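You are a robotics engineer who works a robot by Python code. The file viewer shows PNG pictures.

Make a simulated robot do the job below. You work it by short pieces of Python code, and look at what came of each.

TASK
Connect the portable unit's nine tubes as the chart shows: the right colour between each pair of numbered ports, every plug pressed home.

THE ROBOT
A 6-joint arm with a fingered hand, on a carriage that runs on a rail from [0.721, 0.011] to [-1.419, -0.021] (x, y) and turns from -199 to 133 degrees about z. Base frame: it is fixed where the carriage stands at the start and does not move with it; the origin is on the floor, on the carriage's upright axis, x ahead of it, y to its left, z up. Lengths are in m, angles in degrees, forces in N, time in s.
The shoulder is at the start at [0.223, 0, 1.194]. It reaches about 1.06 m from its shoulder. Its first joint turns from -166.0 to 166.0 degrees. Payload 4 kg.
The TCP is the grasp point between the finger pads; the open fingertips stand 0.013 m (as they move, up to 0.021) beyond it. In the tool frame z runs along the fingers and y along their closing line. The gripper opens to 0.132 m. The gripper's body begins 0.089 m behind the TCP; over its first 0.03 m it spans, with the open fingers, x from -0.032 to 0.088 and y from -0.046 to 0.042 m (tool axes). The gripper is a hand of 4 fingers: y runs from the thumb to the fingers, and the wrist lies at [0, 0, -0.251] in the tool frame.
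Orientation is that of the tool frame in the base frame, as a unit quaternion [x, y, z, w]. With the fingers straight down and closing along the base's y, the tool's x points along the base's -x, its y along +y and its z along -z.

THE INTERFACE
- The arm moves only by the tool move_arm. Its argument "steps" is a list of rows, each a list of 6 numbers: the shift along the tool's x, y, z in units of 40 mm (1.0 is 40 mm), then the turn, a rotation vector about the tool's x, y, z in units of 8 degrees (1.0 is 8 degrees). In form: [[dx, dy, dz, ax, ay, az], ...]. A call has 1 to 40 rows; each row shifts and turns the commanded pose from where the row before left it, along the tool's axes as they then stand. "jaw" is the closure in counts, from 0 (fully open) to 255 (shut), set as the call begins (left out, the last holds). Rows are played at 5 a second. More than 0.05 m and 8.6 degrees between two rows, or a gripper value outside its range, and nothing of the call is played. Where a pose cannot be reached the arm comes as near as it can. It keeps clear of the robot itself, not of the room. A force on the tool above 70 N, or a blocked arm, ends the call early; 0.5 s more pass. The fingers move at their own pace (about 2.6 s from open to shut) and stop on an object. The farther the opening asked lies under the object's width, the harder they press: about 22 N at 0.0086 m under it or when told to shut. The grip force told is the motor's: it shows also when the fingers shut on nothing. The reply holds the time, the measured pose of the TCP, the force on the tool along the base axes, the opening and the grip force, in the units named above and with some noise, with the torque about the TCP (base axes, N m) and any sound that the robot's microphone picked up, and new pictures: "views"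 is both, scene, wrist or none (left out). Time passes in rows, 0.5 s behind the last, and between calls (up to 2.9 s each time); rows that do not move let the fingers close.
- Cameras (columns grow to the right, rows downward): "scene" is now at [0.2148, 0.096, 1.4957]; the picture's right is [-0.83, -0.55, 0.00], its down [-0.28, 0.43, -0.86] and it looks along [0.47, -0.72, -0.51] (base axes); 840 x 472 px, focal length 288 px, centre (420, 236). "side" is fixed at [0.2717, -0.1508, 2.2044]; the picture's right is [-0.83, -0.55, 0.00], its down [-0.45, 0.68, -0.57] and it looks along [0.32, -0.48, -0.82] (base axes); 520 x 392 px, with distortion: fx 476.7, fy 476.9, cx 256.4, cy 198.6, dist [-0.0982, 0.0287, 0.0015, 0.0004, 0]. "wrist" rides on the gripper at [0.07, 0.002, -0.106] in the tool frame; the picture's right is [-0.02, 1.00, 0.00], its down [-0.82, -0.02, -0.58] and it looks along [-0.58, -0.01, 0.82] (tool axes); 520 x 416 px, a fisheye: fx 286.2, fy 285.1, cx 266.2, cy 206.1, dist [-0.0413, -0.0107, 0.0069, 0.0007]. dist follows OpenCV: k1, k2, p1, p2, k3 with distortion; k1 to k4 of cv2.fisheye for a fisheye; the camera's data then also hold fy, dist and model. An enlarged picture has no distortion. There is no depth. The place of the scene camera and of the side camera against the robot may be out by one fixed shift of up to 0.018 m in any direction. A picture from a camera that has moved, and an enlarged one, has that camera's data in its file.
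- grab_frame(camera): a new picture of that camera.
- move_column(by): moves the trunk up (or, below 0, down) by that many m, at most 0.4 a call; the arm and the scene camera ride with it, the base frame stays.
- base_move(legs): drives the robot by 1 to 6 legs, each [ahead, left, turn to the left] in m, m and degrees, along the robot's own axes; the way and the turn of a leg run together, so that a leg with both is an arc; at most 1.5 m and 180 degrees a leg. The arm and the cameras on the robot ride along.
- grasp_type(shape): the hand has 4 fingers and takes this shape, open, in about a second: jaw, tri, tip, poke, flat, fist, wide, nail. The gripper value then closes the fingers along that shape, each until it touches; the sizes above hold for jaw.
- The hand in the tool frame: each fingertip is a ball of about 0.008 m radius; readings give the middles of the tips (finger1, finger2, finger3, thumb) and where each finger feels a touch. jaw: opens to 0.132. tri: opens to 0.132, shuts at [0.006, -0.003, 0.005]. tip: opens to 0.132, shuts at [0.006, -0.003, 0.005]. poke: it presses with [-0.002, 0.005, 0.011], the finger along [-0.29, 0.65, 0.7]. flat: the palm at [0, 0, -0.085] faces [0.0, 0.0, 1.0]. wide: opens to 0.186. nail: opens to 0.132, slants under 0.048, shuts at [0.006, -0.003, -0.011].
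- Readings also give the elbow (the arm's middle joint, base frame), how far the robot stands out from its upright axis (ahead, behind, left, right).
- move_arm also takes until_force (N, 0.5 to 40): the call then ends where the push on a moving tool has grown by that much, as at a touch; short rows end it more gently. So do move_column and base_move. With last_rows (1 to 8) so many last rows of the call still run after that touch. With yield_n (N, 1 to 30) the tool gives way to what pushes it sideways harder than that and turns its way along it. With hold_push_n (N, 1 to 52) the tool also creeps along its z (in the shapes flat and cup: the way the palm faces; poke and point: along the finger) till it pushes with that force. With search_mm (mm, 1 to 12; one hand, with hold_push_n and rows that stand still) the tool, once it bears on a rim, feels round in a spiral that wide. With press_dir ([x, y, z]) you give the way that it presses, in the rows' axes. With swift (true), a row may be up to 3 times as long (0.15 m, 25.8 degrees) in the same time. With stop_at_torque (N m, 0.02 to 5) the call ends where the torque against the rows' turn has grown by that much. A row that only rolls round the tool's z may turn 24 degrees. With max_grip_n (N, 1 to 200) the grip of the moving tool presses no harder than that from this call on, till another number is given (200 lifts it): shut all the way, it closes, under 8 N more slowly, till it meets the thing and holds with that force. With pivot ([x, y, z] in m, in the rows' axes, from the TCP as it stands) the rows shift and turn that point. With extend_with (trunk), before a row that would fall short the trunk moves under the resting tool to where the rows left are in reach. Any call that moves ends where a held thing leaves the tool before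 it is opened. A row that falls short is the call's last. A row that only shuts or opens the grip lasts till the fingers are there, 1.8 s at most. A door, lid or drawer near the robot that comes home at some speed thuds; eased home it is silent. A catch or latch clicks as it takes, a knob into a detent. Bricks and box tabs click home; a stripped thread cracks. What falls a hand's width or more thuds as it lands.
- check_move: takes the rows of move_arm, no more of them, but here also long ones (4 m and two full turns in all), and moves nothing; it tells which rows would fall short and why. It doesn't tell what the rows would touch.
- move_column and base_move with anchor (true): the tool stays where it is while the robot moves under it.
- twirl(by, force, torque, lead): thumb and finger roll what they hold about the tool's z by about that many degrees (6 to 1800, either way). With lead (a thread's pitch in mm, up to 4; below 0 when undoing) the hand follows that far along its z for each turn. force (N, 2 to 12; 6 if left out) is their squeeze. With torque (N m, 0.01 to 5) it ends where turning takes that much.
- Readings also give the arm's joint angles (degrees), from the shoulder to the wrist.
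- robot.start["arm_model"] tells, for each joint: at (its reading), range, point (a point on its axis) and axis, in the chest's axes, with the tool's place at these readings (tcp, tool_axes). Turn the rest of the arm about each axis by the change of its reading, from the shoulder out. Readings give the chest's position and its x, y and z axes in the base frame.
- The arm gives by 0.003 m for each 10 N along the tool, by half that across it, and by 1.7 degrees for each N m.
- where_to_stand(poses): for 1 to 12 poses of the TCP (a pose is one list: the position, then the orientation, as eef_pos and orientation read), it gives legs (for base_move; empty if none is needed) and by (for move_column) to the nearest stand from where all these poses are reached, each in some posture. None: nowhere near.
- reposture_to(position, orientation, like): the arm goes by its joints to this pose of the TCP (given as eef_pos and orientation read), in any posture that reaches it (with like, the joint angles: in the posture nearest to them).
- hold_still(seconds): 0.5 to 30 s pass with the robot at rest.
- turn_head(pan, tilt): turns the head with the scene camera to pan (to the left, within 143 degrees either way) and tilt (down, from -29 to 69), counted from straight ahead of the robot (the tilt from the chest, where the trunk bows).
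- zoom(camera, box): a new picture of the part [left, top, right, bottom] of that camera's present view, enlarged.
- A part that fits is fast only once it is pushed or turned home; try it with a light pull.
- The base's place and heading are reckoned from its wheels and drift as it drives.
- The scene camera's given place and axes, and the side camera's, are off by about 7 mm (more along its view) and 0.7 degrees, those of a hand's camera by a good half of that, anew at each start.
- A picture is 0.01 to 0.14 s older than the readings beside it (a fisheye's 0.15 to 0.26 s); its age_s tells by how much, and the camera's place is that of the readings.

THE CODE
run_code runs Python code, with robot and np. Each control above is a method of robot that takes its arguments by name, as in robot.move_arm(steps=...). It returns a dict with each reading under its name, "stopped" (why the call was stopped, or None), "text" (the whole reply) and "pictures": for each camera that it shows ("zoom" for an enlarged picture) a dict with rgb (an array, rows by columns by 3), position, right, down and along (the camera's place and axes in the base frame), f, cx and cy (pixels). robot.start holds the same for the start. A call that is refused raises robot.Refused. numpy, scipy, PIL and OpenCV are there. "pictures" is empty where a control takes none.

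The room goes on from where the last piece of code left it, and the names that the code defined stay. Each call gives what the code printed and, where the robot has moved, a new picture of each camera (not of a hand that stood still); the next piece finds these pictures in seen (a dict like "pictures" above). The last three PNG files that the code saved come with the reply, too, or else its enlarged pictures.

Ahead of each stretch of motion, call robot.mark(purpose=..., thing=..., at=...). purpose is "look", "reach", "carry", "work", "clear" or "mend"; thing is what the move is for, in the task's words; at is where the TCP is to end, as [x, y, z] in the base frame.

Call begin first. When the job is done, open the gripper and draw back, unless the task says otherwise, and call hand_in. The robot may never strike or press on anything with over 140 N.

Request:
begin()

```text
The code runs in /workdir/runs/start0.
time: 0.0
eef_pos: [0.281, -0.5004, 1.1413]
orientation: [0.002, 1.0, -0.001, -0.004]
wrist_force: [0.6, -0.3, 0.3]
moment: [0.03, -0.01, 0.02]
gripper_width: 0.1319
finger_force: 0.1
shape: jaw
fingertips: [[0.0175, 0.0736, 0.0051], [-0.0184, 0.073, 0.0045], [-0.017, -0.074, 0.0049], [0.0183, -0.074, 0.0055]]
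joint angles: [83.1, 19.1, 0.0, 107.1, -0.5, 53.9, -172.5]
elbow: [0.2434, -0.1736, 1.5833]
trunk travel left (down, up): [-0.509, 0.12]
robot x, y, heading: [-0.0015, 0.0006, -0.0]
stands out: [0.953, 1.651, 0.238, 0.583]
chest position: [0.2211, 0.0001, 1.1939]
chest axes: [[1.0, 0.0, 0.0], [0.0, 1.0, 0.0], [0.0, 0.0, 1.0]]
head pan, tilt: [-56.6, 30.7]
at 0 s; pictures: scene, wrist, side
```

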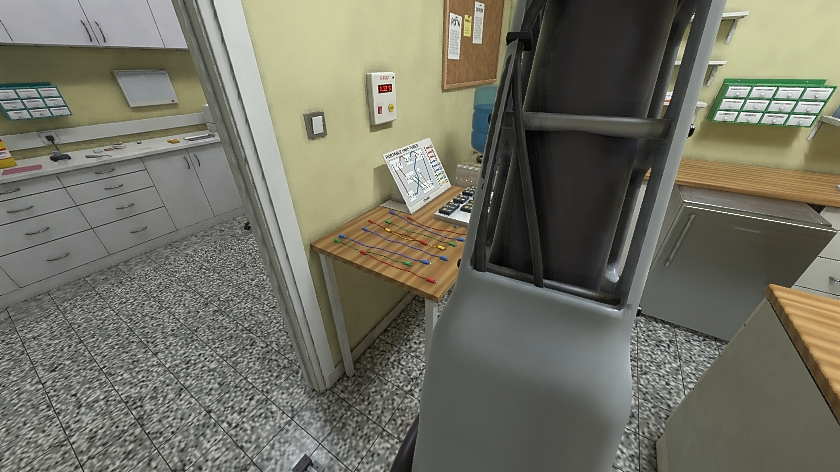

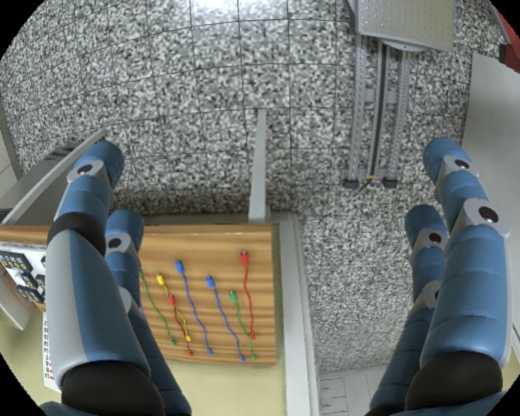

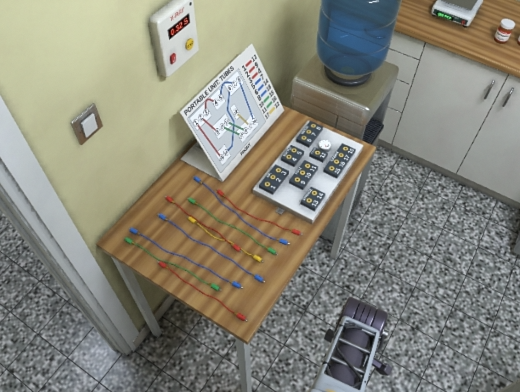

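```python
from PIL import Image
import os
print(os.getcwd())
def save(rgb,name):
    Image.fromarray(np.asarray(rgb).astype(np.uint8)).save(name)
print(robot.start.keys())
for k,v in robot.start['pictures'].items():
    print(k,{a:b for a,b in v.items() if a!='rgb'})
print(robot.start['arm_model'])
z1=robot.zoom(camera='side',box=[175,35,295,185])
print(z1['text'])
print({a:(b if a!='rgb' else b.shape) for a,b in z1['pictures']['zoom'].items()})
z2=robot.zoom(camera='side',box=[245,110,365,230])
z3=robot.zoom(camera='side',box=[110,160,310,330])
```

```text
/workdir/runs/start0
dict_keys(['stopped', 'text', 'time', 'eef_pos', 'orientation', 'wrist_force', 'moment', 'gripper_width', 'finger_force', 'shape', 'fingertips', 'joint angles', 'elbow', 'trunk travel left (down, up)', 'robot x, y, heading', 'stands out', 'chest position', 'chest axes', 'head pan, tilt', 'pictures', 'arm_model'])
scene {'position': array([0.2148, 0.096 , 1.4957]), 'right': array([-0.835 , -0.5502,  0.    ]), 'down': array([-0.2813,  0.4269, -0.8594]), 'along': array([ 0.4729, -0.7176, -0.5113]), 'f': 288.3, 'cx': 420.0, 'cy': 236.0, 'age_s': 0.031}
wrist {'position': array([ 0.2111, -0.4986,  1.2477]), 'right': array([ 0.0304,  0.9995, -0.0014]), 'down': array([ 0.8208, -0.0241,  0.5707]), 'along': array([ 0.5703, -0.0185, -0.8212]), 'f': 286.2, 'cx': 266.2, 'cy': 206.1, 'fy': 285.1, 'dist': array([-0.0413, -0.0107,  0.0069,  0.0007]), 'model': 'fisheye', 'age_s': 0.257}
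side {'position': array([ 0.2717, -0.1508,  2.2044]), 'right': array([-0.8341, -0.5516,  0.    ]), 'down': array([-0.4519,  0.6833, -0.5734]), 'along': array([ 0.3163, -0.4783, -0.8193]), 'f': 476.7, 'cx': 256.4, 'cy': 198.6, 'fy': 476.9, 'dist': array([-0.0982,  0.0287,  0.0015,  0.0004,  0.    ]), 'model': 'radial', 'age_s': 0.022}
{'at': [83.11, 19.06, 0.0, 107.05, -0.51, 53.88, -172.46], 'range': [[-164.0, 164.0], [-84.0, 118.0], [0.0, 0.0], [2.0, 147.0], [-164.0, 164.0], [-115.0, 115.0], [-172.0, 172.0]], 'point': [[0.0, 0.0, -0.1625], [0.0, 0.0, 0.0], [0.005, -0.0412, 0.1202], [0.0211, -0.175, 0.3877], [0.0356, -0.295, 0.3491], [0.0604, -0.5, 0.1985], [0.0599, -0.5001, 0.1285]], 'axis': [[0.0, 0.0, -1.0], [0.9928, 0.1199, 0.0], [0.0, 0.0, 0.0], [0.9928, 0.1199, 0.0], [0.0969, -0.8021, -0.5893], [0.9921, 0.1252, -0.0072], [-0.0072, -0.001, -1.0]], 'slides': [False, False, False, False, False, False, False], 'tcp': [0.0586, -0.5003, -0.0529], 'tool_axes': [[-1.0, 0.0061, 0.0072], [0.0061, 1.0, -0.001], [-0.0072, -0.001, -1.0]]}
2.57 times; it has an f, cx and cy of its own
{'position': array([ 0.2717, -0.1508,  2.2044]), 'right': array([-0.8341, -0.5516,  0.    ]), 'down': array([-0.4519,  0.6833, -0.5734]), 'along': array([ 0.3163, -0.4783, -0.8193]), 'f': 1222.9, 'cx': 315.8, 'cy': 426.3, 'age_s': 0.022, 'rgb': (392, 520, 3)}
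at 0 s; pictures: 002_zoom.png, 003_zoom.png, 004_zoom.png
```

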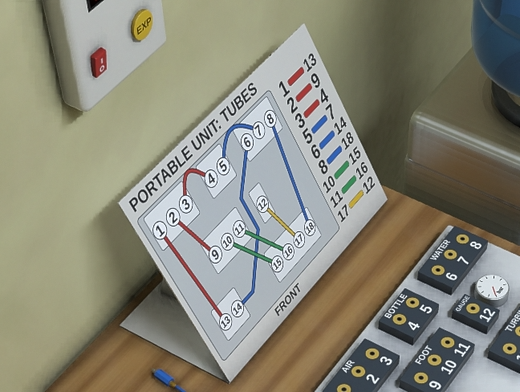

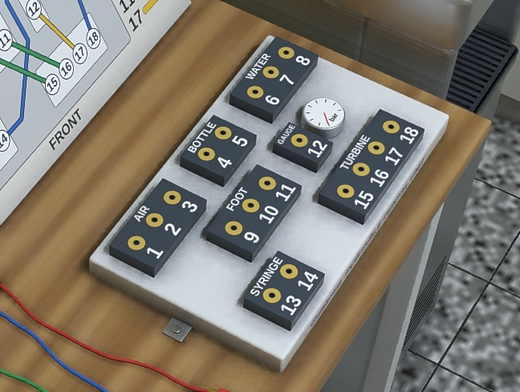

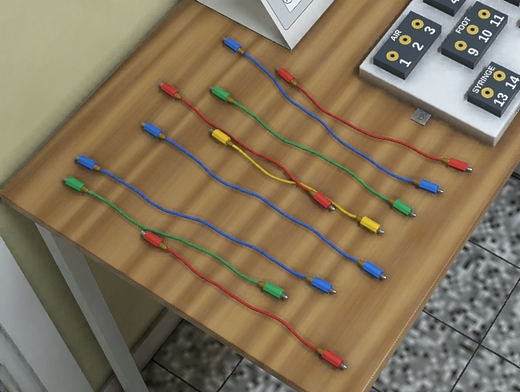

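```python
z4=robot.zoom(camera='side',box=[230,42,290,122])
z5=robot.zoom(camera='side',box=[195,255,281,325])
z6=robot.zoom(camera='scene',box=[325,180,475,290])
```

```text
at 0 s; pictures: 005_zoom.png, 006_zoom.png, 007_zoom.png
```

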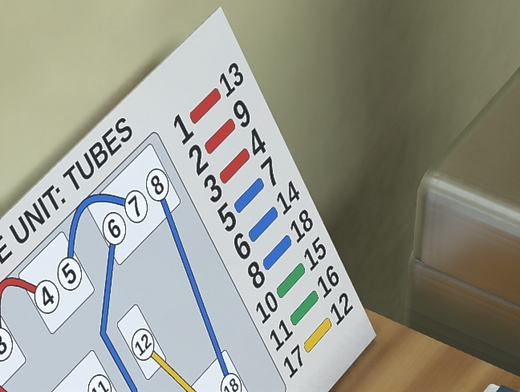

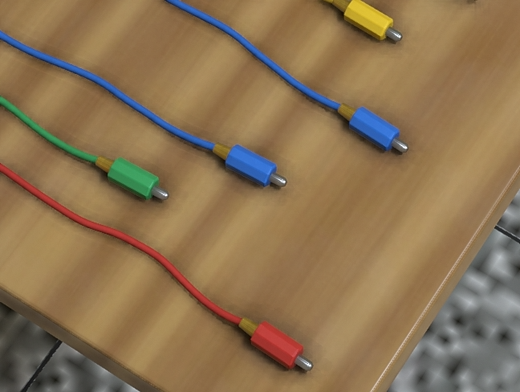

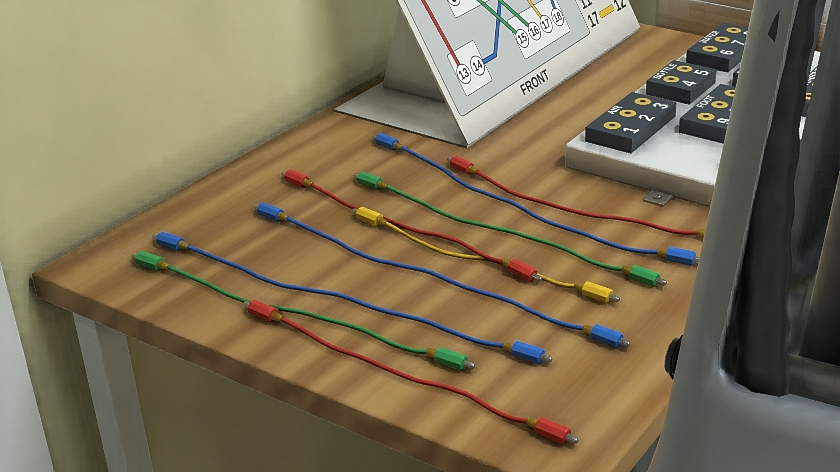

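```python
import cv2
from scipy.spatial.transform import Rotation as Rot
np.set_printoptions(precision=4,suppress=True,linewidth=150)
def ray(p,u,v):
    fx=p['f'];fy=p.get('fy',fx)
    x=(u-p['cx'])/fx;y=(v-p['cy'])/fy
    m=p.get('model')
    if m=='fisheye':
        K=np.array([[fx,0,p['cx']],[0,fy,p['cy']],[0,0,1.]])
        q=cv2.fisheye.undistortPoints(np.array([[[u,v]]],float),K,np.array(p['dist'],float))[0,0];x,y=q
    elif m=='radial':
        K=np.array([[fx,0,p['cx']],[0,fy,p['cy']],[0,0,1.]])
        q=cv2.undistortPoints(np.array([[[u,v]]],float),K,np.array(p['dist'],float))[0,0];x,y=q
    d=x*np.array(p['right'])+y*np.array(p['down'])+np.array(p['along'])
    return np.array(p['position'],float),d/np.linalg.norm(d)
def proj(p,P):
    P=np.asarray(P,float)
    d=P-np.array(p['position'])
    c=np.array([d@p['right'],d@p['down'],d@p['along']])
    fx=p['f'];fy=p.get('fy',fx)
    m=p.get('model')
    K=np.array([[fx,0,p['cx']],[0,fy,p['cy']],[0,0,1.]])
    if m=='fisheye':
        return cv2.fisheye.projectPoints(c.reshape(1,1,3),np.zeros(3),np.zeros(3),K,np.array(p['dist'],float))[0][0,0]
    if m=='radial':
        return cv2.projectPoints(c.reshape(1,1,3),np.zeros(3),np.zeros(3),K,np.array(p['dist'],float))[0][0,0]
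    return np.array([p['cx']+fx*c[0]/c[2],p['cy']+fy*c[1]/c[2]])
def onz(p,u,v,z):
    o,d=ray(p,u,v);return o+d*(z-o[2])/d[2]
def tri(*obs):
    A=np.zeros((3,3));b=np.zeros(3);rs=[]
    for p,u,v in obs:
        o,d=ray(p,u,v);M=np.eye(3)-np.outer(d,d);A+=M;b+=M@o;rs.append((o,M))
    X=np.linalg.solve(A,b)
    return X,[round(float(np.linalg.norm(M@(X-o))),4) for o,M in rs]
Z=lambda r:r['pictures']['zoom']
s3=Z(z3);s6=Z(z6);s2=Z(z2)
pairs={'red1near':((333,358),(552,431)),'red1far':((153,239),(262,310)),'g1near':((273,290),(451,358)),'g1far':((75,184),(148,260)),
'b1near':((321,285),(527,351)),'b1far':((87,163),(168,241)),'b2near':((373,269),(607,335)),'b2far':((153,130),(269,211)),
'ynear':((371,224),(598,291)),'yfar':((220,136),(368,215)),'r2near':((323,202),(522,269)),'r2far':((170,91),(296,177)),
'g2near':((403,207),(644,275)),'g2far':((221,93),(369,180)),'b3near':((429,187),(680,255)),'b3far':((233,44),(387,141)),'r3far':((287,75),(462,164)),
'port1':((392,53),(611,125)),'port2':((405,40),(627,113)),'port3':((417,26),(642,102)),'corner':((0,196),(32,274))}
for k,(a,b) in pairs.items():
    print(k,*tri((s3,*a),(s6,*b)))
```

```text
red1near [ 0.5928 -0.5497  0.8788] [0.0039, 0.0039]
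red1far [ 0.894  -0.5513  0.8793] [0.0059, 0.0059]
g1near [ 0.7113 -0.5818  0.8814] [0.0042, 0.0042]
g1far [ 1.0423 -0.5561  0.8788] [0.0073, 0.0073]
b1near [ 0.6618 -0.6219  0.884 ] [0.0041, 0.0041]
b1far [ 1.0515 -0.5909  0.8794] [0.0077, 0.0077]
b2near [ 0.6172 -0.6795  0.8837] [0.004, 0.004]
b2far [ 1.0078 -0.6858  0.8816] [0.0072, 0.0072]
ynear [ 0.6565 -0.7334  0.8852] [0.0044, 0.0044]
yfar [ 0.9187 -0.7318  0.883 ] [0.0059, 0.0059]
r2near [ 0.7304 -0.7232  0.8884] [0.0053, 0.0053]
r2far [ 1.0296 -0.7515  0.8851] [0.0073, 0.0073]
g2near [ 0.6341 -0.7797  0.8855] [0.0045, 0.0045]
g2far [ 0.9653 -0.7926  0.882 ] [0.0067, 0.0067]
b3near [ 0.6201 -0.825   0.8887] [0.0046, 0.0046]
b3far [ 1.0058 -0.8748  0.8831] [0.0066, 0.0066]
r3far [ 0.9017 -0.8724  0.8846] [0.0065, 0.0065]
port1 [ 0.7756 -0.9688  0.9257] [0.0053, 0.0053]
port2 [ 0.7713 -0.9968  0.9299] [0.0058, 0.0058]
port3 [ 0.7698 -1.0281  0.9314] [0.0057, 0.0057]
corner [ 1.1195 -0.484   0.8745] [0.008, 0.008]
at 0 s; pictures: none, as the robot has not moved
```

```python
import time
pp={1:(136,243),2:(154,220),3:(172,197),4:(206,154),5:(223,133),6:(255,92),7:(271,72),8:(286,52),9:(234,228),10:(251,205),11:(267,183),12:(299,141),13:(272,295),14:(288,272),15:(345,191),16:(361,169),17:(376,148),18:(391,127)}
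P0={k:onz(s2,*v,0.925) for k,v in pp.items()}
for k,v in P0.items():print(k,v)
conn=[(1,13),(2,9),(3,4),(5,7),(6,14),(8,18),(10,15),(11,16),(17,12)]
for a,b in conn:print(a,b,round(np.linalg.norm(P0[a]-P0[b]),3))
def Rt(z,y):
    z=np.array(z,float);z/=np.linalg.norm(z);y=np.array(y,float);y-=z*(y@z);y/=np.linalg.norm(y)
    return np.column_stack([np.cross(y,z),y,z])
def Q(R):return Rot.from_matrix(R).as_quat()
for k in (1,8,18):
  for tilt in (30,45,60):
    t=np.radians(tilt)
    R=Rt([0,-np.sin(t),-np.cos(t)],[1,0,0])
    r=robot.where_to_stand(poses=[list(P0[k]+[0,0,0.025])+list(Q(R))])
    print(k,tilt,R[:,0],r['text'])
```

```text
1 [ 0.7678 -0.9666  0.925 ]
2 [ 0.7683 -1.0021  0.925 ]
3 [ 0.7689 -1.0385  0.925 ]
4 [ 0.7696 -1.1088  0.925 ]
5 [ 0.7696 -1.1444  0.925 ]
6 [ 0.7706 -1.2154  0.925 ]
7 [ 0.7708 -1.2514  0.925 ]
8 [ 0.772  -1.2874  0.925 ]
9 [ 0.6933 -1.0392  0.925 ]
10 [ 0.6939 -1.0752  0.925 ]
11 [ 0.6947 -1.1102  0.925 ]
12 [ 0.695  -1.1801  0.925 ]
13 [ 0.618  -0.9872  0.925 ]
14 [ 0.6186 -1.021   0.925 ]
15 [ 0.6204 -1.1464  0.925 ]
16 [ 0.6204 -1.1824  0.925 ]
17 [ 0.6207 -1.2173  0.925 ]
18 [ 0.621 -1.253  0.925]
1 13 0.151
2 9 0.084
3 4 0.07
5 7 0.107
6 14 0.247
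8 18 0.155
10 15 0.102
11 16 0.104
17 12 0.083
1 30 [ 0.     0.866 -0.5  ] legs: [[0.4352, 0.0066, 0.0], [0.0, 0.0, -60.0]]
by: -0.1
1 45 [ 0.      0.7071 -0.7071] legs: [[0.3112, 0.0047, 0.0], [0.0, 0.0, -60.0]]
by: -0.1
1 60 [ 0.     0.5   -0.866] legs: [[0.2853, 0.0043, 0.0], [0.0, 0.0, -30.0]]
by: -0.2
8 30 [ 0.     0.866 -0.5  ] legs: None
by: None
8 45 [ 0.      0.7071 -0.7071] legs: None
by: None
8 60 [ 0.     0.5   -0.866] legs: None
by: None
18 30 [ 0.     0.866 -0.5  ] legs: None
by: None
18 45 [ 0.      0.7071 -0.7071] legs: None
by: None
18 60 [ 0.     0.5   -0.866] legs: [[0.5102, 0.0077, 0.0], [0.0, 0.0, -90.0]]
by: -0.2
at 0 s; pictures: scene, wrist, side
```

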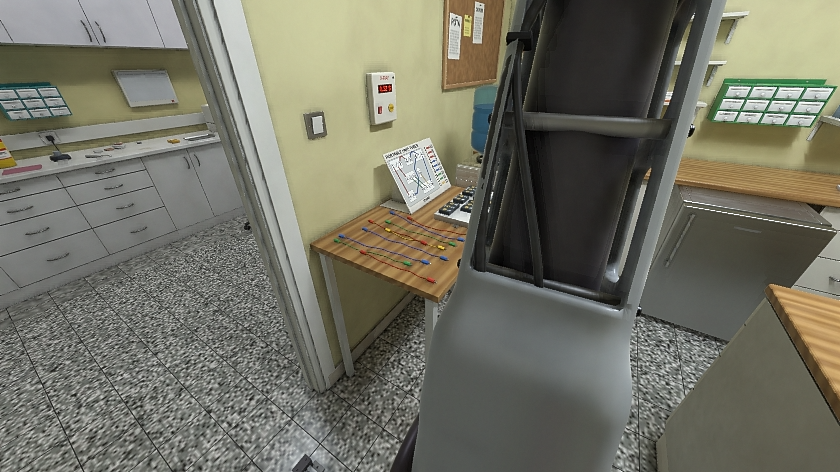

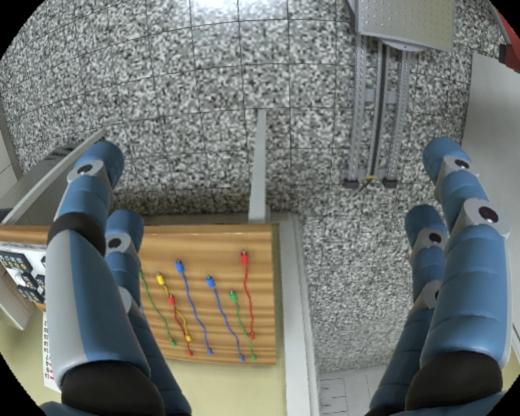

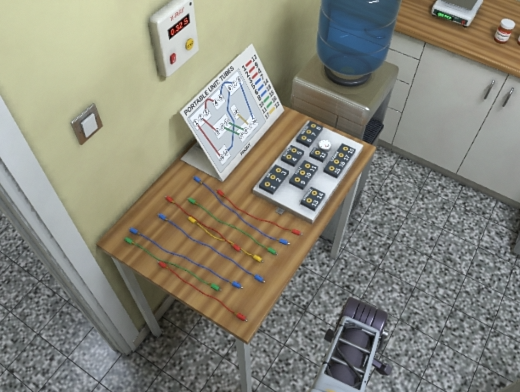

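```python
def reach(p,tilt,yaw=0,flip=1):
    t=np.radians(tilt)
    R=Rot.from_euler('z',yaw,degrees=True).as_matrix()@Rt([0,-np.sin(t),-np.cos(t)],[flip,0,0])
    r=robot.where_to_stand(poses=[list(p)+list(Q(R))])
    return r
for z in (0.95,0.7,0.45):
  for tilt in (45,60,75,90):
    lo,hi=1.0,1.6;best=None
    for i in range(7):
        m=(lo+hi)/2
        r=reach([0.72,-m,z],tilt)
        if r['legs'] is None: hi=m
        else: lo=m;best=(r['legs'],r['by'])
    print(z,tilt,round(lo,3),best)
```

```text
0.95 45 1.225 ([[0.6602, 0.0099, 0.0], [0.0, 0.0, -90.0]], -0.2)
0.95 60 1.277 ([[0.6918, 0.0104, 0.0], [0.0, 0.0, -90.0]], -0.2)
0.95 75 1.305 ([[0.6647, 0.01, 0.0], [0.0, 0.0, -90.0]], -0.2)
0.95 90 1.319 ([[0.6602, 0.0099, 0.0], [0.0, 0.0, -90.0]], -0.3)
0.7 45 1.248 ([[0.6602, 0.0099, 0.0], [0.0, 0.0, -90.0]], -0.3)
0.7 60 1.286 ([[0.6602, 0.0099, 0.0], [0.0, 0.0, -90.0]], -0.3)
0.7 75 1.3 ([[0.6602, 0.0099, 0.0], [0.0, 0.0, -90.0]], -0.3)
0.7 90 1.305 ([[0.6602, 0.0099, 0.0], [0.0, 0.0, -90.0]], -0.4)
0.45 45 1.22 ([[0.6647, 0.01, 0.0], [0.0, 0.0, -90.0]], -0.4)
0.45 60 1.244 ([[0.6602, 0.0099, 0.0], [0.0, 0.0, -90.0]], -0.4)
0.45 75 1.248 ([[0.6602, 0.0099, 0.0], [0.0, 0.0, -90.0]], -0.4)
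0.45 90 1.239 ([[0.6602, 0.0099, 0.0], [0.0, 0.0, -90.0]], -0.5)
at 0 s; pictures: scene, wrist, side
```

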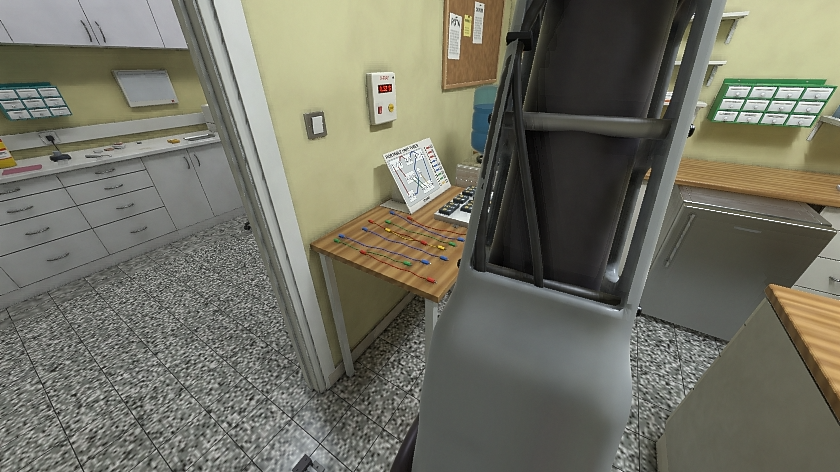

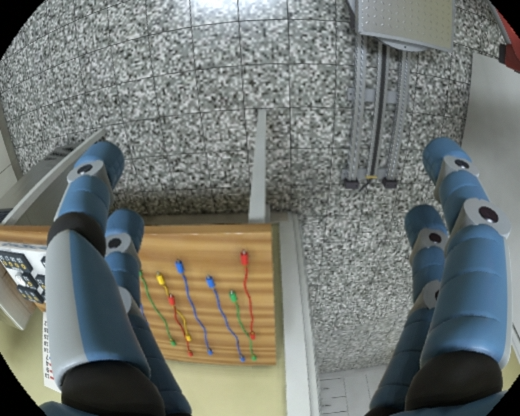

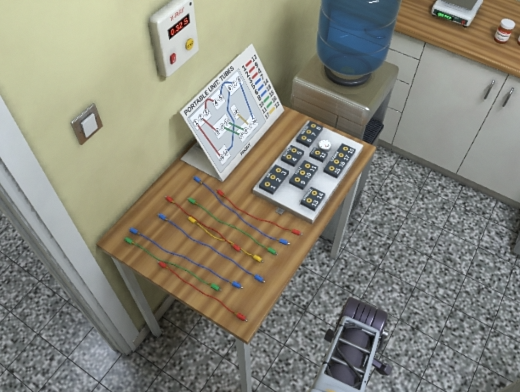

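```python
w0=seen['wrist'];sc0=seen['scene'];sd0=seen['side']
for nm,uv in dict(railendL=(345,185),railendR=(395,185),doorbottom=(470,150),doorbottom2=(475,55),door3=(465,200),jamb=(300,215),tableleg=(262,108)).items():
    print(nm,onz(w0,*uv,0.0))
for nm,uv in dict(plateL=(357,35),plateR=(455,50)).items():
    print(nm,[onz(w0,*uv,z) for z in (0.1,0.2,0.3)])
for nm,uv in dict(c1=(97,245),c2=(247,342),c3=(376,146),c4=(290,108),chartA=(222,181),chartB=(284,111),chartC=(181,158)).items():
    print(nm,onz(sd0,*uv,0.875))
a=robot.zoom(camera='wrist',box=[300,0,520,300])
b=robot.zoom(camera='wrist',box=[195,240,275,305])
c=robot.zoom(camera='side',box=[260,270,440,392])
```

```text
railendL [ 0.9556 -0.1132  0.    ]
railendR [0.9575 0.1807 0.    ]
doorbottom [0.7158 0.6637 0.    ]
doorbottom2 [0.1574 0.5782 0.    ]
door3 [1.0673 0.7568 0.    ]
jamb [ 1.1424 -0.3442  0.    ]
tableleg [ 0.5441 -0.5292  0.    ]
plateL [array([ 0.1913, -0.1401,  0.1   ]), array([ 0.193 , -0.1714,  0.2   ]), array([ 0.1947, -0.2026,  0.3   ])]
plateR [array([0.1689, 0.3571, 0.1   ]), array([0.1726, 0.2825, 0.2   ]), array([0.1763, 0.208 , 0.3   ])]
c1 [ 1.113  -0.4916  0.875 ]
c2 [ 0.5341 -0.4993  0.875 ]
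c3 [ 0.5458 -1.3715  0.875 ]
c4 [ 0.9151 -1.364   0.875 ]
chartA [ 0.9267 -0.9232  0.875 ]
chartB [ 0.9261 -1.3366  0.875 ]
chartC [ 1.1128 -0.926   0.875 ]
at 0 s; pictures: 103_zoom.png, 104_zoom.png, 105_zoom.png
```

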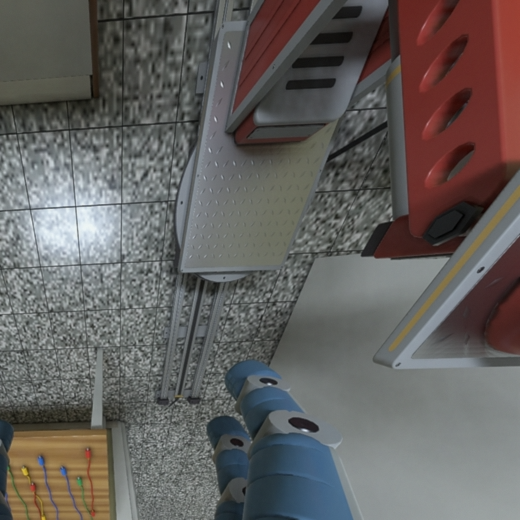

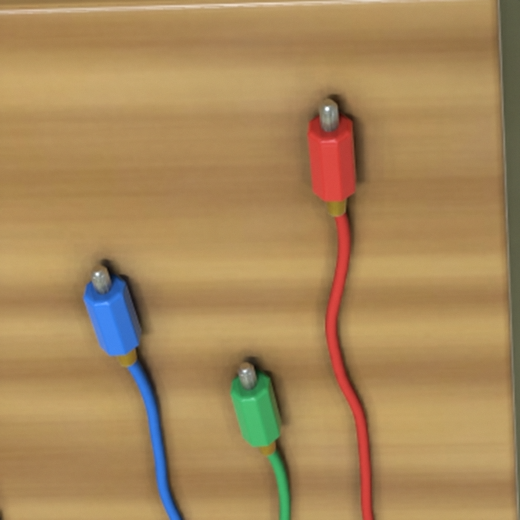

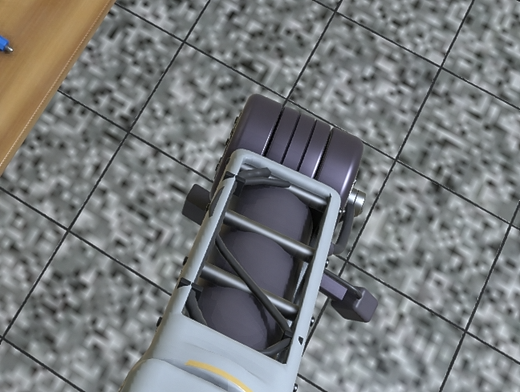

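```python
wb=Z(b);s5=Z(z5)
print(wb['f'])
print('pin tip red',tri((wb,328,103),(s5,309,367)),tri((wb,328,103),(s6,575,440)),tri((s5,309,367),(s6,575,440)))
print('pin tip blue',tri((wb,99,270),(s5,284,183)),tri((wb,99,270),(s6,549,359)))
print('pin tip green',tri((wb,247,366),(s5,166,196)),tri((wb,247,366),(s6,472,366)))
zz=0.883
print('width',np.linalg.norm(onz(wb,310,160,zz)-onz(wb,355,158,zz)))
pts=[onz(s5,*uv,zz) for uv in [(312,369),(296,360),(255,333),(241,323)]]
print([np.linalg.norm(p-pts[0]) for p in pts])
wa=Z(a)
for z in (0.1,0.15,0.2):
    print(z,[onz(wa,*uv,z) for uv in [(182,270),(280,270),(222,22)]])
AM=robot.start['arm_model']
JI=[0,1,3,4,5,6]
AT=np.array(AM['at'])[JI];RNG=np.array(AM['range'])[JI];PT=np.array(AM['point'])[JI];AX=np.array(AM['axis'])[JI];AX/=np.linalg.norm(AX,axis=1)[:,None]
R0=np.array(AM['tool_axes']).T
u_,s_,vt_=np.linalg.svd(R0);R0=u_@vt_
T0=np.array(AM['tcp'])
def fk(q,all=False):
    R=np.eye(3);t=np.zeros(3);ps=[];axs=[]
    for i in range(6):
        ps.append(R@PT[i]+t);axs.append(R@AX[i])
        Ri=Rot.from_rotvec(AX[i]*np.radians(q[i]-AT[i])).as_matrix()
        t=t+R@(PT[i]-Ri@PT[i]);R=R@Ri
    if all:return R@T0+t,R@R0,np.array(ps),np.array(axs)
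    return R@T0+t,R@R0
def ik(p,R,q0,chest,it=100):
    cp,cR=chest
    p=cR.T@(np.array(p)-cp);R=cR.T@R;q=np.array(q0,float)
    for _ in range(it):
        pp_,RR,ps,axs=fk(q,True)
        e=np.r_[p-pp_,0.3*Rot.from_matrix(R@RR.T).as_rotvec()]
        if np.linalg.norm(e)<1e-5:break
        J=np.vstack([np.cross(axs,pp_-ps).T,0.3*axs.T])
        dq=J.T@np.linalg.solve(J@J.T+1e-5*np.eye(6),e)
        n=np.abs(dq).max()
        if n>0.2:dq*=0.2/n
        q+=np.degrees(dq)
    return q,np.linalg.norm(e)
ch=(np.array([0.70,-0.26,1.0]),Rot.from_euler('z',-90,degrees=True).as_matrix())
def Rpick(adeg,th):
    a=np.array([np.cos(np.radians(adeg)),np.sin(np.radians(adeg)),0]);t=np.radians(th)
    z=a*np.sin(t)-np.array([0,0,1])*np.cos(t);x=-(a*np.cos(t)+np.array([0,0,1])*np.sin(t))
    return np.column_stack([x,np.cross(z,x),z])
def Rins(adeg,th): return Rpick(adeg,th-90)
print(Rins(90,25))
for nm,p,R,q0 in [('b3near',(0.62,-0.825,0.883),Rpick(180,25),[0,40,90,0,60,0]),('r1near',(0.593,-0.55,0.883),Rpick(180,25),[0,20,130,0,60,0]),
   ('p18',(0.621,-1.253,0.945),Rins(90,25),[0,70,30,0,30,90]),('p8',(0.772,-1.287,0.945),Rins(90,22),[0,70,30,0,30,90]),('p1',(0.768,-0.967,0.945),Rins(90,25),[0,40,90,0,-30,90]),
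   ('second',(0.88,-1.0,0.883),Rpick(45,25),[0,60,40,0,70,140])]:
    print(nm,*ik(p,R,q0,ch))
```

```text
1734.2
pin tip red (array([ 0.5705, -0.5513,  0.8701]), [0.0009, 0.0009]) (array([ 0.5754, -0.5521,  0.8711]), [0.0048, 0.0048]) (array([ 0.5714, -0.5474,  0.8814]), [0.0035, 0.0035])
pin tip blue (array([ 0.6402, -0.6299,  0.8711]), [0.0006, 0.0006]) (array([ 0.6493, -0.6327,  0.869 ]), [0.0048, 0.0048])
pin tip green (array([ 0.6893, -0.5876,  0.8712]), [0.001, 0.001]) (array([ 0.699 , -0.5894,  0.8685]), [0.0045, 0.0045])
width 0.01332336059628953
[np.float64(0.0), np.float64(0.0096663348176409), np.float64(0.03577912227282976), np.float64(0.045018350867607436)]
0.1 [array([ 0.1774, -0.1259,  0.1   ]), array([0.1914, 0.335 , 0.1   ]), array([-0.4131, -0.126 ,  0.1   ])]
0.15 [array([ 0.1788, -0.1422,  0.15  ]), array([0.1923, 0.2987, 0.15  ]), array([-0.3859, -0.1422,  0.15  ])]
0.2 [array([ 0.1803, -0.1584,  0.2   ]), array([0.1931, 0.2624, 0.2   ]), array([-0.3587, -0.1585,  0.2   ])]
[[-0.     -1.     -0.    ]
 [-0.4226  0.     -0.9063]
 [ 0.9063  0.     -0.4226]]
b3near [ -2.6616  32.5401 100.0734 -31.8163  53.1859  23.3279] 1.236629023949223e-09
r1near [  0.1495   4.3394 146.5255 -43.8191  37.6073  37.076 ] 4.442861658838575e-09
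p18 [ 5.8909 65.2862 44.5247 45.3052  7.5178 42.4465] 3.264414504111248e-07
p8 [ -5.182   75.263   25.373  -22.9235  12.3953 114.3891] 3.100170281073667e-07
p1 [ -8.078   30.1739 117.245   13.5438 -32.936   81.9995] 4.826086118201197e-06
second [ -7.3167  72.0238  21.7983  19.274  101.043  143.3398] 0.02485771945326524
at 0 s; pictures: none, as the robot has not moved
```

```python
robot.mark(purpose='reach',thing='the tubes on the table',at=[0.2,-0.27,1.14])
r=robot.base_move(legs=[[0.70,0.0105,0],[0,0,-90]])
print(r['text'])
```

```text
time: 7.5
eef_pos: [0.2006, -0.2766, 1.14]
orientation: [0.705, 0.709, 0.002, -0.002]
wrist_force: [-0.4, 0.1, 0.3]
moment: [0.01, -0.01, 0.0]
gripper_width: 0.1319
finger_force: 0.1
shape: jaw
fingertips: [[0.0175, 0.0736, 0.0051], [-0.0184, 0.073, 0.0045], [-0.017, -0.074, 0.0049], [0.0183, -0.074, 0.0055]]
joint angles: [83.1, 19.1, 0.0, 107.0, -0.4, 53.9, -172.5]
elbow: [0.5254, -0.2379, 1.5826]
trunk travel left (down, up): [-0.509, 0.12]
robot x, y, heading: [0.6954, 0.0099, -89.3]
stands out: [0.329, 0.3, 0.255, 2.346]
chest position: [0.6981, -0.2122, 1.193]
chest axes: [[0.0112, -0.9999, 0.0], [0.9999, 0.0112, 0.0], [0.0, 0.0, 1.0]]
head pan, tilt: [-56.6, 30.7]
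at 8 s; pictures: scene, wrist, side
```

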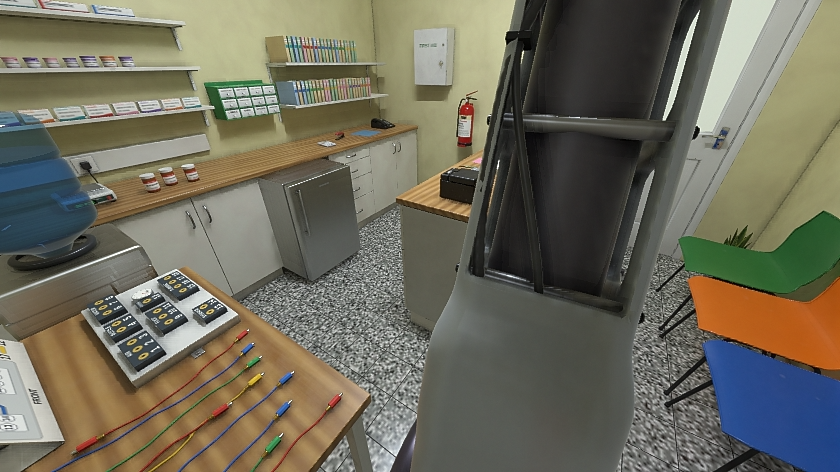

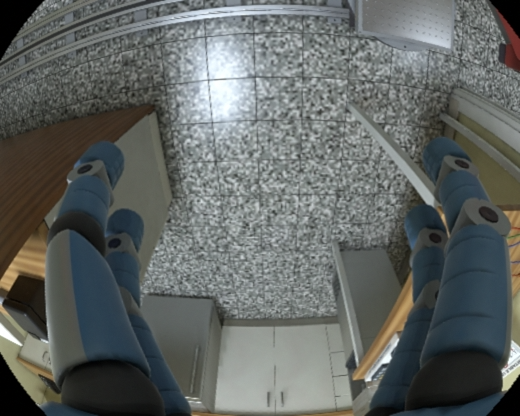

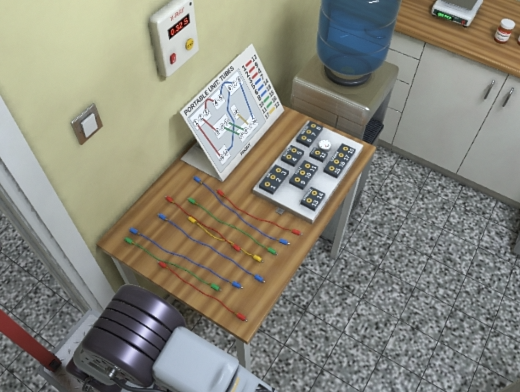

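```python
robot.mark(purpose='look',thing='the portable unit and its tubes',at=[0.2,-0.277,1.14])
r=robot.turn_head(pan=0,tilt=42)
scA=r['pictures']['scene'];print({a:b for a,b in scA.items() if a!='rgb'})
robot.mark(purpose='reach',thing='plug of a blue tube',at=[0.62,-0.825,0.88])
r=robot.grasp_type(shape='tip')
print(r['text'])
def zoom_at(cam,P,half,pic=None):
    pic=pic or robot.grab_frame(camera=cam)['pictures'][cam]
    u,v=proj(pic,P);H,W=pic['rgb'].shape[:2]
    hw=half*(W/H if cam!='wrist' else 1)
    box=[max(0,u-hw),max(0,v-half),min(W,u+hw),min(H,v+half)]
    return Z(robot.zoom(camera=cam,box=[float(x) for x in box]))
uA=zoom_at('scene',[0.695,-1.11,0.915],39)
tA=zoom_at('scene',[0.8,-0.72,0.875],90)
```

```text
{'position': array([ 0.8894, -0.2435,  1.4743]), 'right': array([-0.9999, -0.0114,  0.    ]), 'down': array([-0.0077,  0.6702, -0.7421]), 'along': array([ 0.0085, -0.7421, -0.6703]), 'f': 288.3, 'cx': 420.0, 'cy': 236.0, 'age_s': 0.034}
time: 10.1
eef_pos: [0.2008, -0.2769, 1.14]
orientation: [0.705, 0.709, 0.002, -0.003]
wrist_force: [0.4, 0.1, -0.2]
moment: [-0.02, -0.02, -0.01]
gripper_width: 0.1319
finger_force: 0.1
shape: tip
fingertips: [[0.0175, 0.0736, 0.0051], [-0.0184, 0.073, 0.0045], [-0.017, -0.074, 0.0049], [0.0183, -0.074, 0.0055]]
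joint angles: [83.1, 19.1, 0.0, 107.1, -0.5, 53.9, -172.5]
elbow: [0.5254, -0.2379, 1.5826]
trunk travel left (down, up): [-0.509, 0.12]
robot x, y, heading: [0.6954, 0.0099, -89.2]
stands out: [0.329, 0.3, 0.255, 2.346]
chest position: [0.6982, -0.2122, 1.193]
chest axes: [[0.0118, -0.9999, 0.0], [0.9999, 0.0118, 0.0], [0.0, 0.0, 1.0]]
head pan, tilt: [0.0, 42.1]
at 10 s; pictures: scene, wrist, side, 111_zoom.png, 113_zoom.png
```

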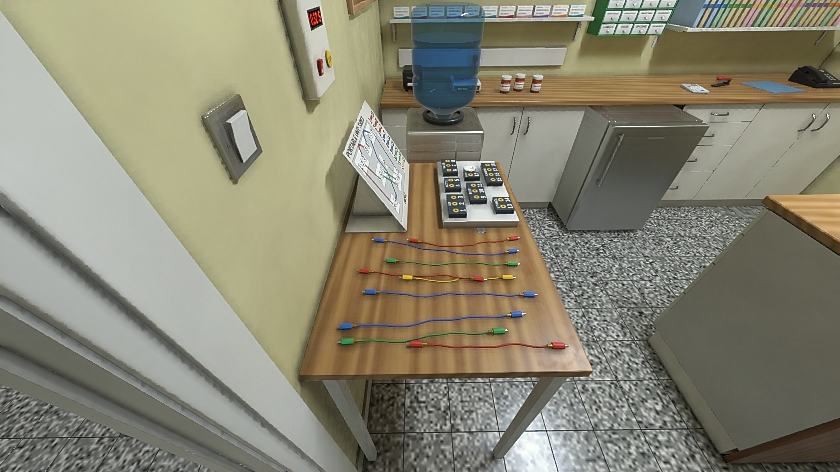

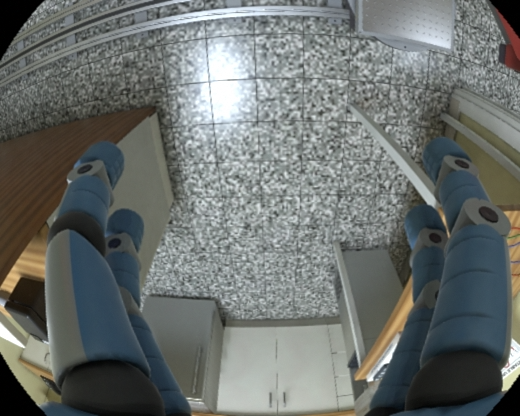

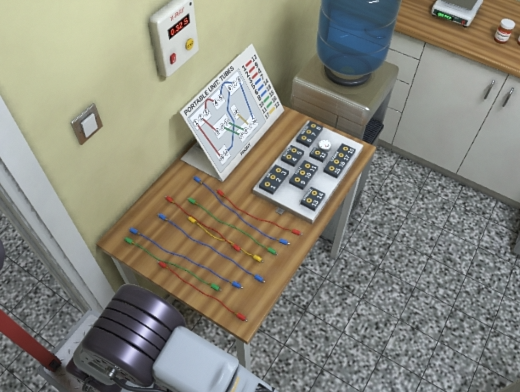

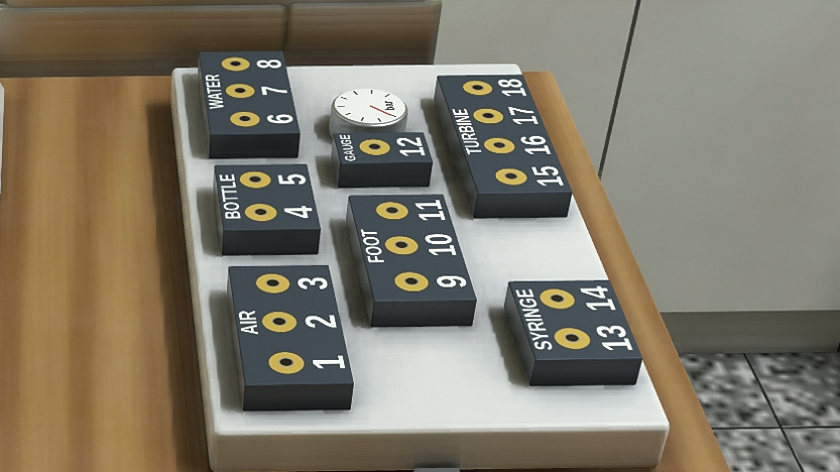

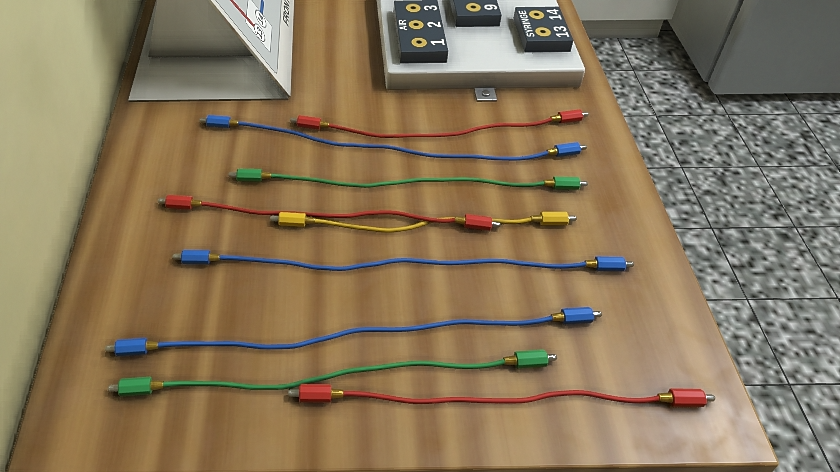

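```python
def rings(p,minA=80):
    im=np.asarray(p['rgb']).astype(np.uint8)
    hsv=cv2.cvtColor(im,cv2.COLOR_RGB2HSV)
    m=((hsv[...,0]>=15)&(hsv[...,0]<=32)&(hsv[...,1]>90)&(hsv[...,2]>110)).astype(np.uint8)
    cs,h=cv2.findContours(m,cv2.RETR_CCOMP,cv2.CHAIN_APPROX_NONE)
    out=[]
    for i,c in enumerate(cs):
        if h[0][i][3]!=-1 or len(c)<20:continue
        A=cv2.contourArea(c)
        if A<minA:continue
        e=cv2.fitEllipse(c);Ae=np.pi*e[1][0]*e[1][1]/4
        if abs(A/Ae-1)<0.06 and h[0][i][2]!=-1: out.append((e[0][0]+0.5,e[0][1]+0.5,max(e[1]),min(e[1])))
    return np.array(out)
def match(p,P,rs,tol=30):
    uv={k:proj(p,v) for k,v in P.items()}
    off=np.zeros(2)
    for it in range(3):
        m={k:rs[np.argmin(np.linalg.norm(rs[:,:2]-u-off,axis=1))] for k,u in uv.items()}
        off=np.median([m[k][:2]-uv[k] for k in m],axis=0)
    return {k:m[k] for k in m if np.linalg.norm(m[k][:2]-uv[k]-off)<tol}
uS=zoom_at('side',[0.695,-1.12,0.915],55)
rS=rings(uS);rA=rings(uA)
print(len(rS),len(rA))
ppA={1:(286,362),2:(279,321),3:(273,283),4:(261,212),5:(255,179),6:(245,119),7:(240,90),8:(235,63),9:(411,281),10:(401,245),11:(392,210),12:(374,147),13:(572,338),14:(557,298),15:(511,176),16:(499,145),17:(488,115),18:(477,87)}
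mA={k:rA[np.argmin(np.linalg.norm(rA[:,:2]-v,axis=1))] for k,v in ppA.items()}
mS=match(uS,P0,rS,8)
P1={}
for k in mA:
    if k in mS:
        P1[k],e=tri((uA,*mA[k][:2]),(uS,*mS[k][:2]))
        print(k,P1[k],e,round(mA[k][2]/uA['f']*((P1[k]-uA['position'])@uA['along']),4))
print(robot.start['arm_model'].keys())
```

```text
18 18
1 [ 0.7785 -0.9814  0.9122] [0.0071, 0.0071] 0.0182
2 [ 0.7791 -1.0175  0.9125] [0.0074, 0.0074] 0.0183
3 [ 0.7798 -1.0533  0.9129] [0.0077, 0.0077] 0.0183
4 [ 0.781  -1.1254  0.9134] [0.0083, 0.0083] 0.0184
5 [ 0.7817 -1.161   0.9138] [0.0086, 0.0086] 0.0183
6 [ 0.7829 -1.2326  0.9142] [0.0091, 0.0091] 0.0182
7 [ 0.7837 -1.2688  0.9145] [0.0093, 0.0093] 0.0182
8 [ 0.7843 -1.3046  0.9146] [0.0096, 0.0096] 0.0179
9 [ 0.7029 -1.0529  0.9149] [0.0076, 0.0076] 0.0183
10 [ 0.7034 -1.0892  0.9149] [0.0079, 0.0079] 0.0185
11 [ 0.7041 -1.125   0.9154] [0.0082, 0.0082] 0.0183
12 [ 0.7055 -1.1969  0.9156] [0.0087, 0.0087] 0.0182
13 [ 0.6252 -0.999   0.9165] [0.0069, 0.0069] 0.0185
14 [ 0.6259 -1.0348  0.9167] [0.0073, 0.0073] 0.0185
15 [ 0.6284 -1.1604  0.9174] [0.0082, 0.0082] 0.0183
16 [ 0.629  -1.1966  0.9174] [0.0086, 0.0086] 0.0183
17 [ 0.6296 -1.2328  0.9174] [0.0089, 0.0089] 0.0181
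18 [ 0.6304 -1.2686  0.9175] [0.0092, 0.0092] 0.0183
dict_keys(['at', 'range', 'point', 'axis', 'slides', 'tcp', 'tool_axes'])
at 10 s; pictures: 116_zoom.png
```

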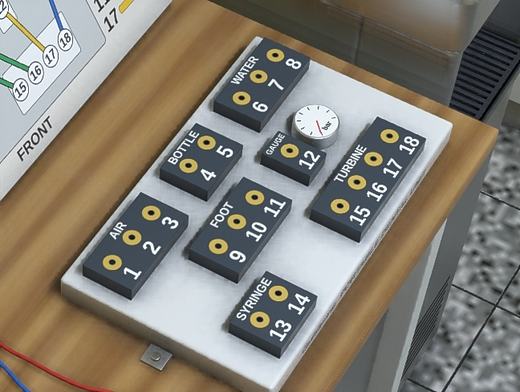

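```python
from scipy.spatial.transform import Slerp
from scipy.interpolate import CubicSpline
S={}
def upd(r):
    S['r']=r;S['p']=np.array(r['eef_pos']);S['R']=Rot.from_quat(r['orientation']).as_matrix()
    S['q']=np.array(r['joint angles'])[JI]
    S['chest']=(np.array(r['chest position']),np.array(r['chest axes']).T)
    return r
upd(r)
print(fk(S['q'])[0],S['chest'][1].T@(S['p']-S['chest'][0]))
def brief(r):
    print('t',r['time'],'p',r['eef_pos'],'F',r['wrist_force'],'M',r['moment'],'w',r['gripper_width'],'gf',r['finger_force'],'q',r['joint angles'],'stopped',r['stopped'])
def to_rows(poses,p0,R0_):
    rows=[];p=np.array(p0);R=R0_
    for pn,Rn in poses:
        d=R.T@(np.array(pn)-p);w=Rot.from_matrix(R.T@Rn).as_rotvec()
        rows.append([float(x) for x in np.r_[d/0.04,np.degrees(w)/8]]);p=np.array(pn);R=Rn
    return rows
def path(way,p0=None,R0_=None,step=0.035,ang=7.0,ease=True):
    # smooth path through waypoints [(p,R),...]
    p0=S['p'] if p0 is None else p0;R0_=S['R'] if R0_ is None else R0_
    ps=[np.array(p0,float)]+[np.array(w[0],float) for w in way];Rs=[R0_]+[w[1] for w in way]
    rr=Rot.from_matrix(np.array(Rs))
    seg=[max(np.linalg.norm(ps[i+1]-ps[i])/step,np.degrees((rr[i].inv()*rr[i+1]).magnitude())/ang,1e-3) for i in range(len(way))]
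    t=np.r_[0,np.cumsum(seg)]
    from scipy.interpolate import PchipInterpolator
    cs=PchipInterpolator(t,np.array(ps)) if len(way)>1 else (lambda s:ps[0]+np.outer(s/t[-1],ps[1]-ps[0]))
    sl=Slerp(t,rr)
    s=np.linspace(0,t[-1],600);P=cs(s);RR=sl(s)
    c=np.maximum(np.linalg.norm(np.diff(P,axis=0),axis=1)/step,np.degrees((RR[:-1].inv()*RR[1:]).magnitude())/ang)
    c=np.r_[0,np.cumsum(c+1e-9)]
    n=max(1,int(np.ceil(c[-1])))
    w=np.ones(n)
    if ease and n>=3:w=np.r_[0.5,np.ones(n-1),0.5]
    u=np.cumsum(w)/w.sum()*c[-1]
    ss=np.clip(np.interp(u,c,s),0,t[-1])
    return list(zip(cs(ss),sl(ss).as_matrix()))
def simulate(poses,q0=None,chest=None,verbose=True):
    q=S['q'].copy() if q0 is None else np.array(q0,float);chest=chest or S['chest'];Qs=[q];ok=True;emax=0
    for p,R in poses:
        q,e=ik(p,R,q,chest);Qs.append(q);emax=max(emax,e)
        if e>1e-3 or (q<RNG[:,0]).any() or (q>RNG[:,1]).any():ok=False
    Qs=np.array(Qs)
    if verbose:print('n',len(poses),'ok',ok,'err',round(emax,4),'\n min',Qs.min(0).round(0),'max',Qs.max(0).round(0),'maxstep',np.abs(np.diff(Qs,axis=0)).max(0).round(0),'end',Qs[-1].round(0))
    return ok,Qs
def run(poses,p0=None,R0_=None,extra=None,**kw):
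    rows=to_rows(poses,S['p'] if p0 is None else p0,S['R'] if R0_ is None else R0_)+(extra or [])
    for i in range(0,len(rows),40):
        r=upd(robot.move_arm(steps=rows[i:i+40],**kw))
        if r['stopped']:break
    brief(r)
    if poses:print('  miss mm',((S['p']-poses[-1][0])*1000).round(1),'deg',np.degrees(Rot.from_matrix(S['R']@poses[-1][1].T).as_rotvec()).round(2))
    return r
for nm,uv in dict(b3near=((568,149),),b3pin=((585,148),),b3sl=((550,152),),r3near=((570,116),)).items():
    print(nm,onz(tA,*uv[0],0.873))
Rp=Rpick(186,25)
pl=path([([0.67,-0.83,1.20],Rp)],step=0.045,ang=8)
simulate(pl)
print(robot.check_move(steps=to_rows(pl,S['p'],S['R']))['text'])
```

```text
[ 0.0587 -0.4998 -0.0535] [ 0.0588 -0.4981 -0.053 ]
b3near [ 0.6237 -0.8464  0.873 ]
b3pin [ 0.6042 -0.8482  0.873 ]
b3sl [ 0.6448 -0.8415  0.873 ]
r3near [ 0.6089 -0.9013  0.873 ]
n 18 ok True err 0.0 
 min [  -7.    2.   82.  -27.   41. -172.] max [ 83.  31. 126.   2.  70.  11.] maxstep [ 7.  5.  8.  4.  5. 15.] end [ -7.  31.  82. -27.  70.  11.]
every row is in reach
fingertips at the last pose, as now bent (base frame): [[0.69, -0.902, 1.189], [0.658, -0.906, 1.205], [0.642, -0.758, 1.205], [0.675, -0.755, 1.189]]
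at 10 s; pictures: scene, wrist, side
```

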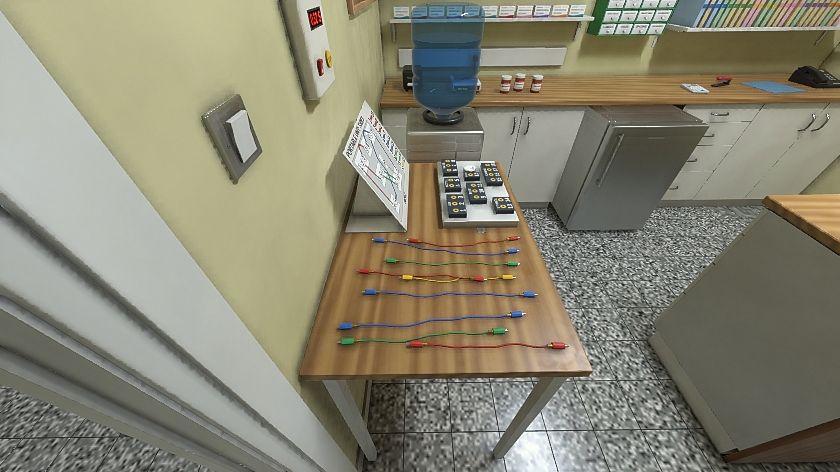

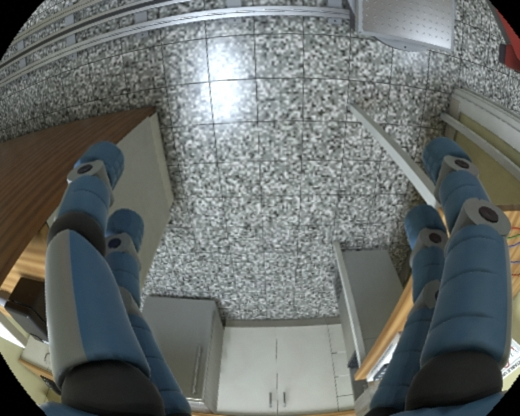

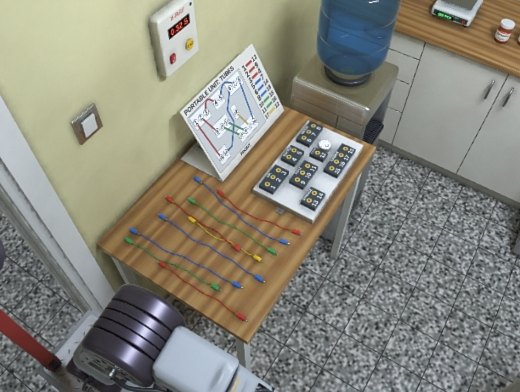

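```python
robot.mark(purpose='reach',thing='plug of a blue tube',at=[0.624,-0.845,0.876])
pl=path([([0.69,-0.84,1.21],Rp)],step=0.045,ang=8)
r=run(pl,jaw=185,views='wrist')
print(r['text'])
W1=r['pictures']['wrist']
```

```text
t 14.1 p [0.6903, -0.841, 1.2098] F [-0.5, -0.6, -0.4] M [0.01, -0.02, 0.02] w 0.037 gf 0.1 q [-8.2, 32.0, 0.0, 78.4, -26.0, 72.9, 11.4] stopped None
  miss mm [ 0.3 -1.  -0.2] deg [ 0.15 -0.12 -0.04]
time: 14.1
eef_pos: [0.6903, -0.841, 1.2098]
orientation: [0.975, 0.051, -0.215, 0.01]
wrist_force: [-0.5, -0.6, -0.4]
moment: [0.01, -0.02, 0.02]
gripper_width: 0.037
finger_force: 0.1
shape: tip
fingertips: [[0.0169, 0.0265, 0.0058], [-0.0183, 0.0253, 0.0051], [-0.0173, -0.0256, 0.0054], [0.0176, -0.0259, 0.0046]]
joint angles: [-8.2, 32.0, 0.0, 78.4, -26.0, 72.9, 11.4]
elbow: [0.7392, -0.4695, 1.5332]
joints allow a turn about the tool's z of: [160.0, -180.0]
trunk travel left (down, up): [-0.509, 0.12]
robot x, y, heading: [0.6954, 0.0099, -89.2]
stands out: [0.915, 0.3, 0.255, 2.346]
chest position: [0.6982, -0.2121, 1.193]
chest axes: [[0.0118, -0.9999, 0.0], [0.9999, 0.0118, 0.0], [0.0, 0.0, 1.0]]
head pan, tilt: [0.0, 42.1]
at 14 s; pictures: scene, wrist, side
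```

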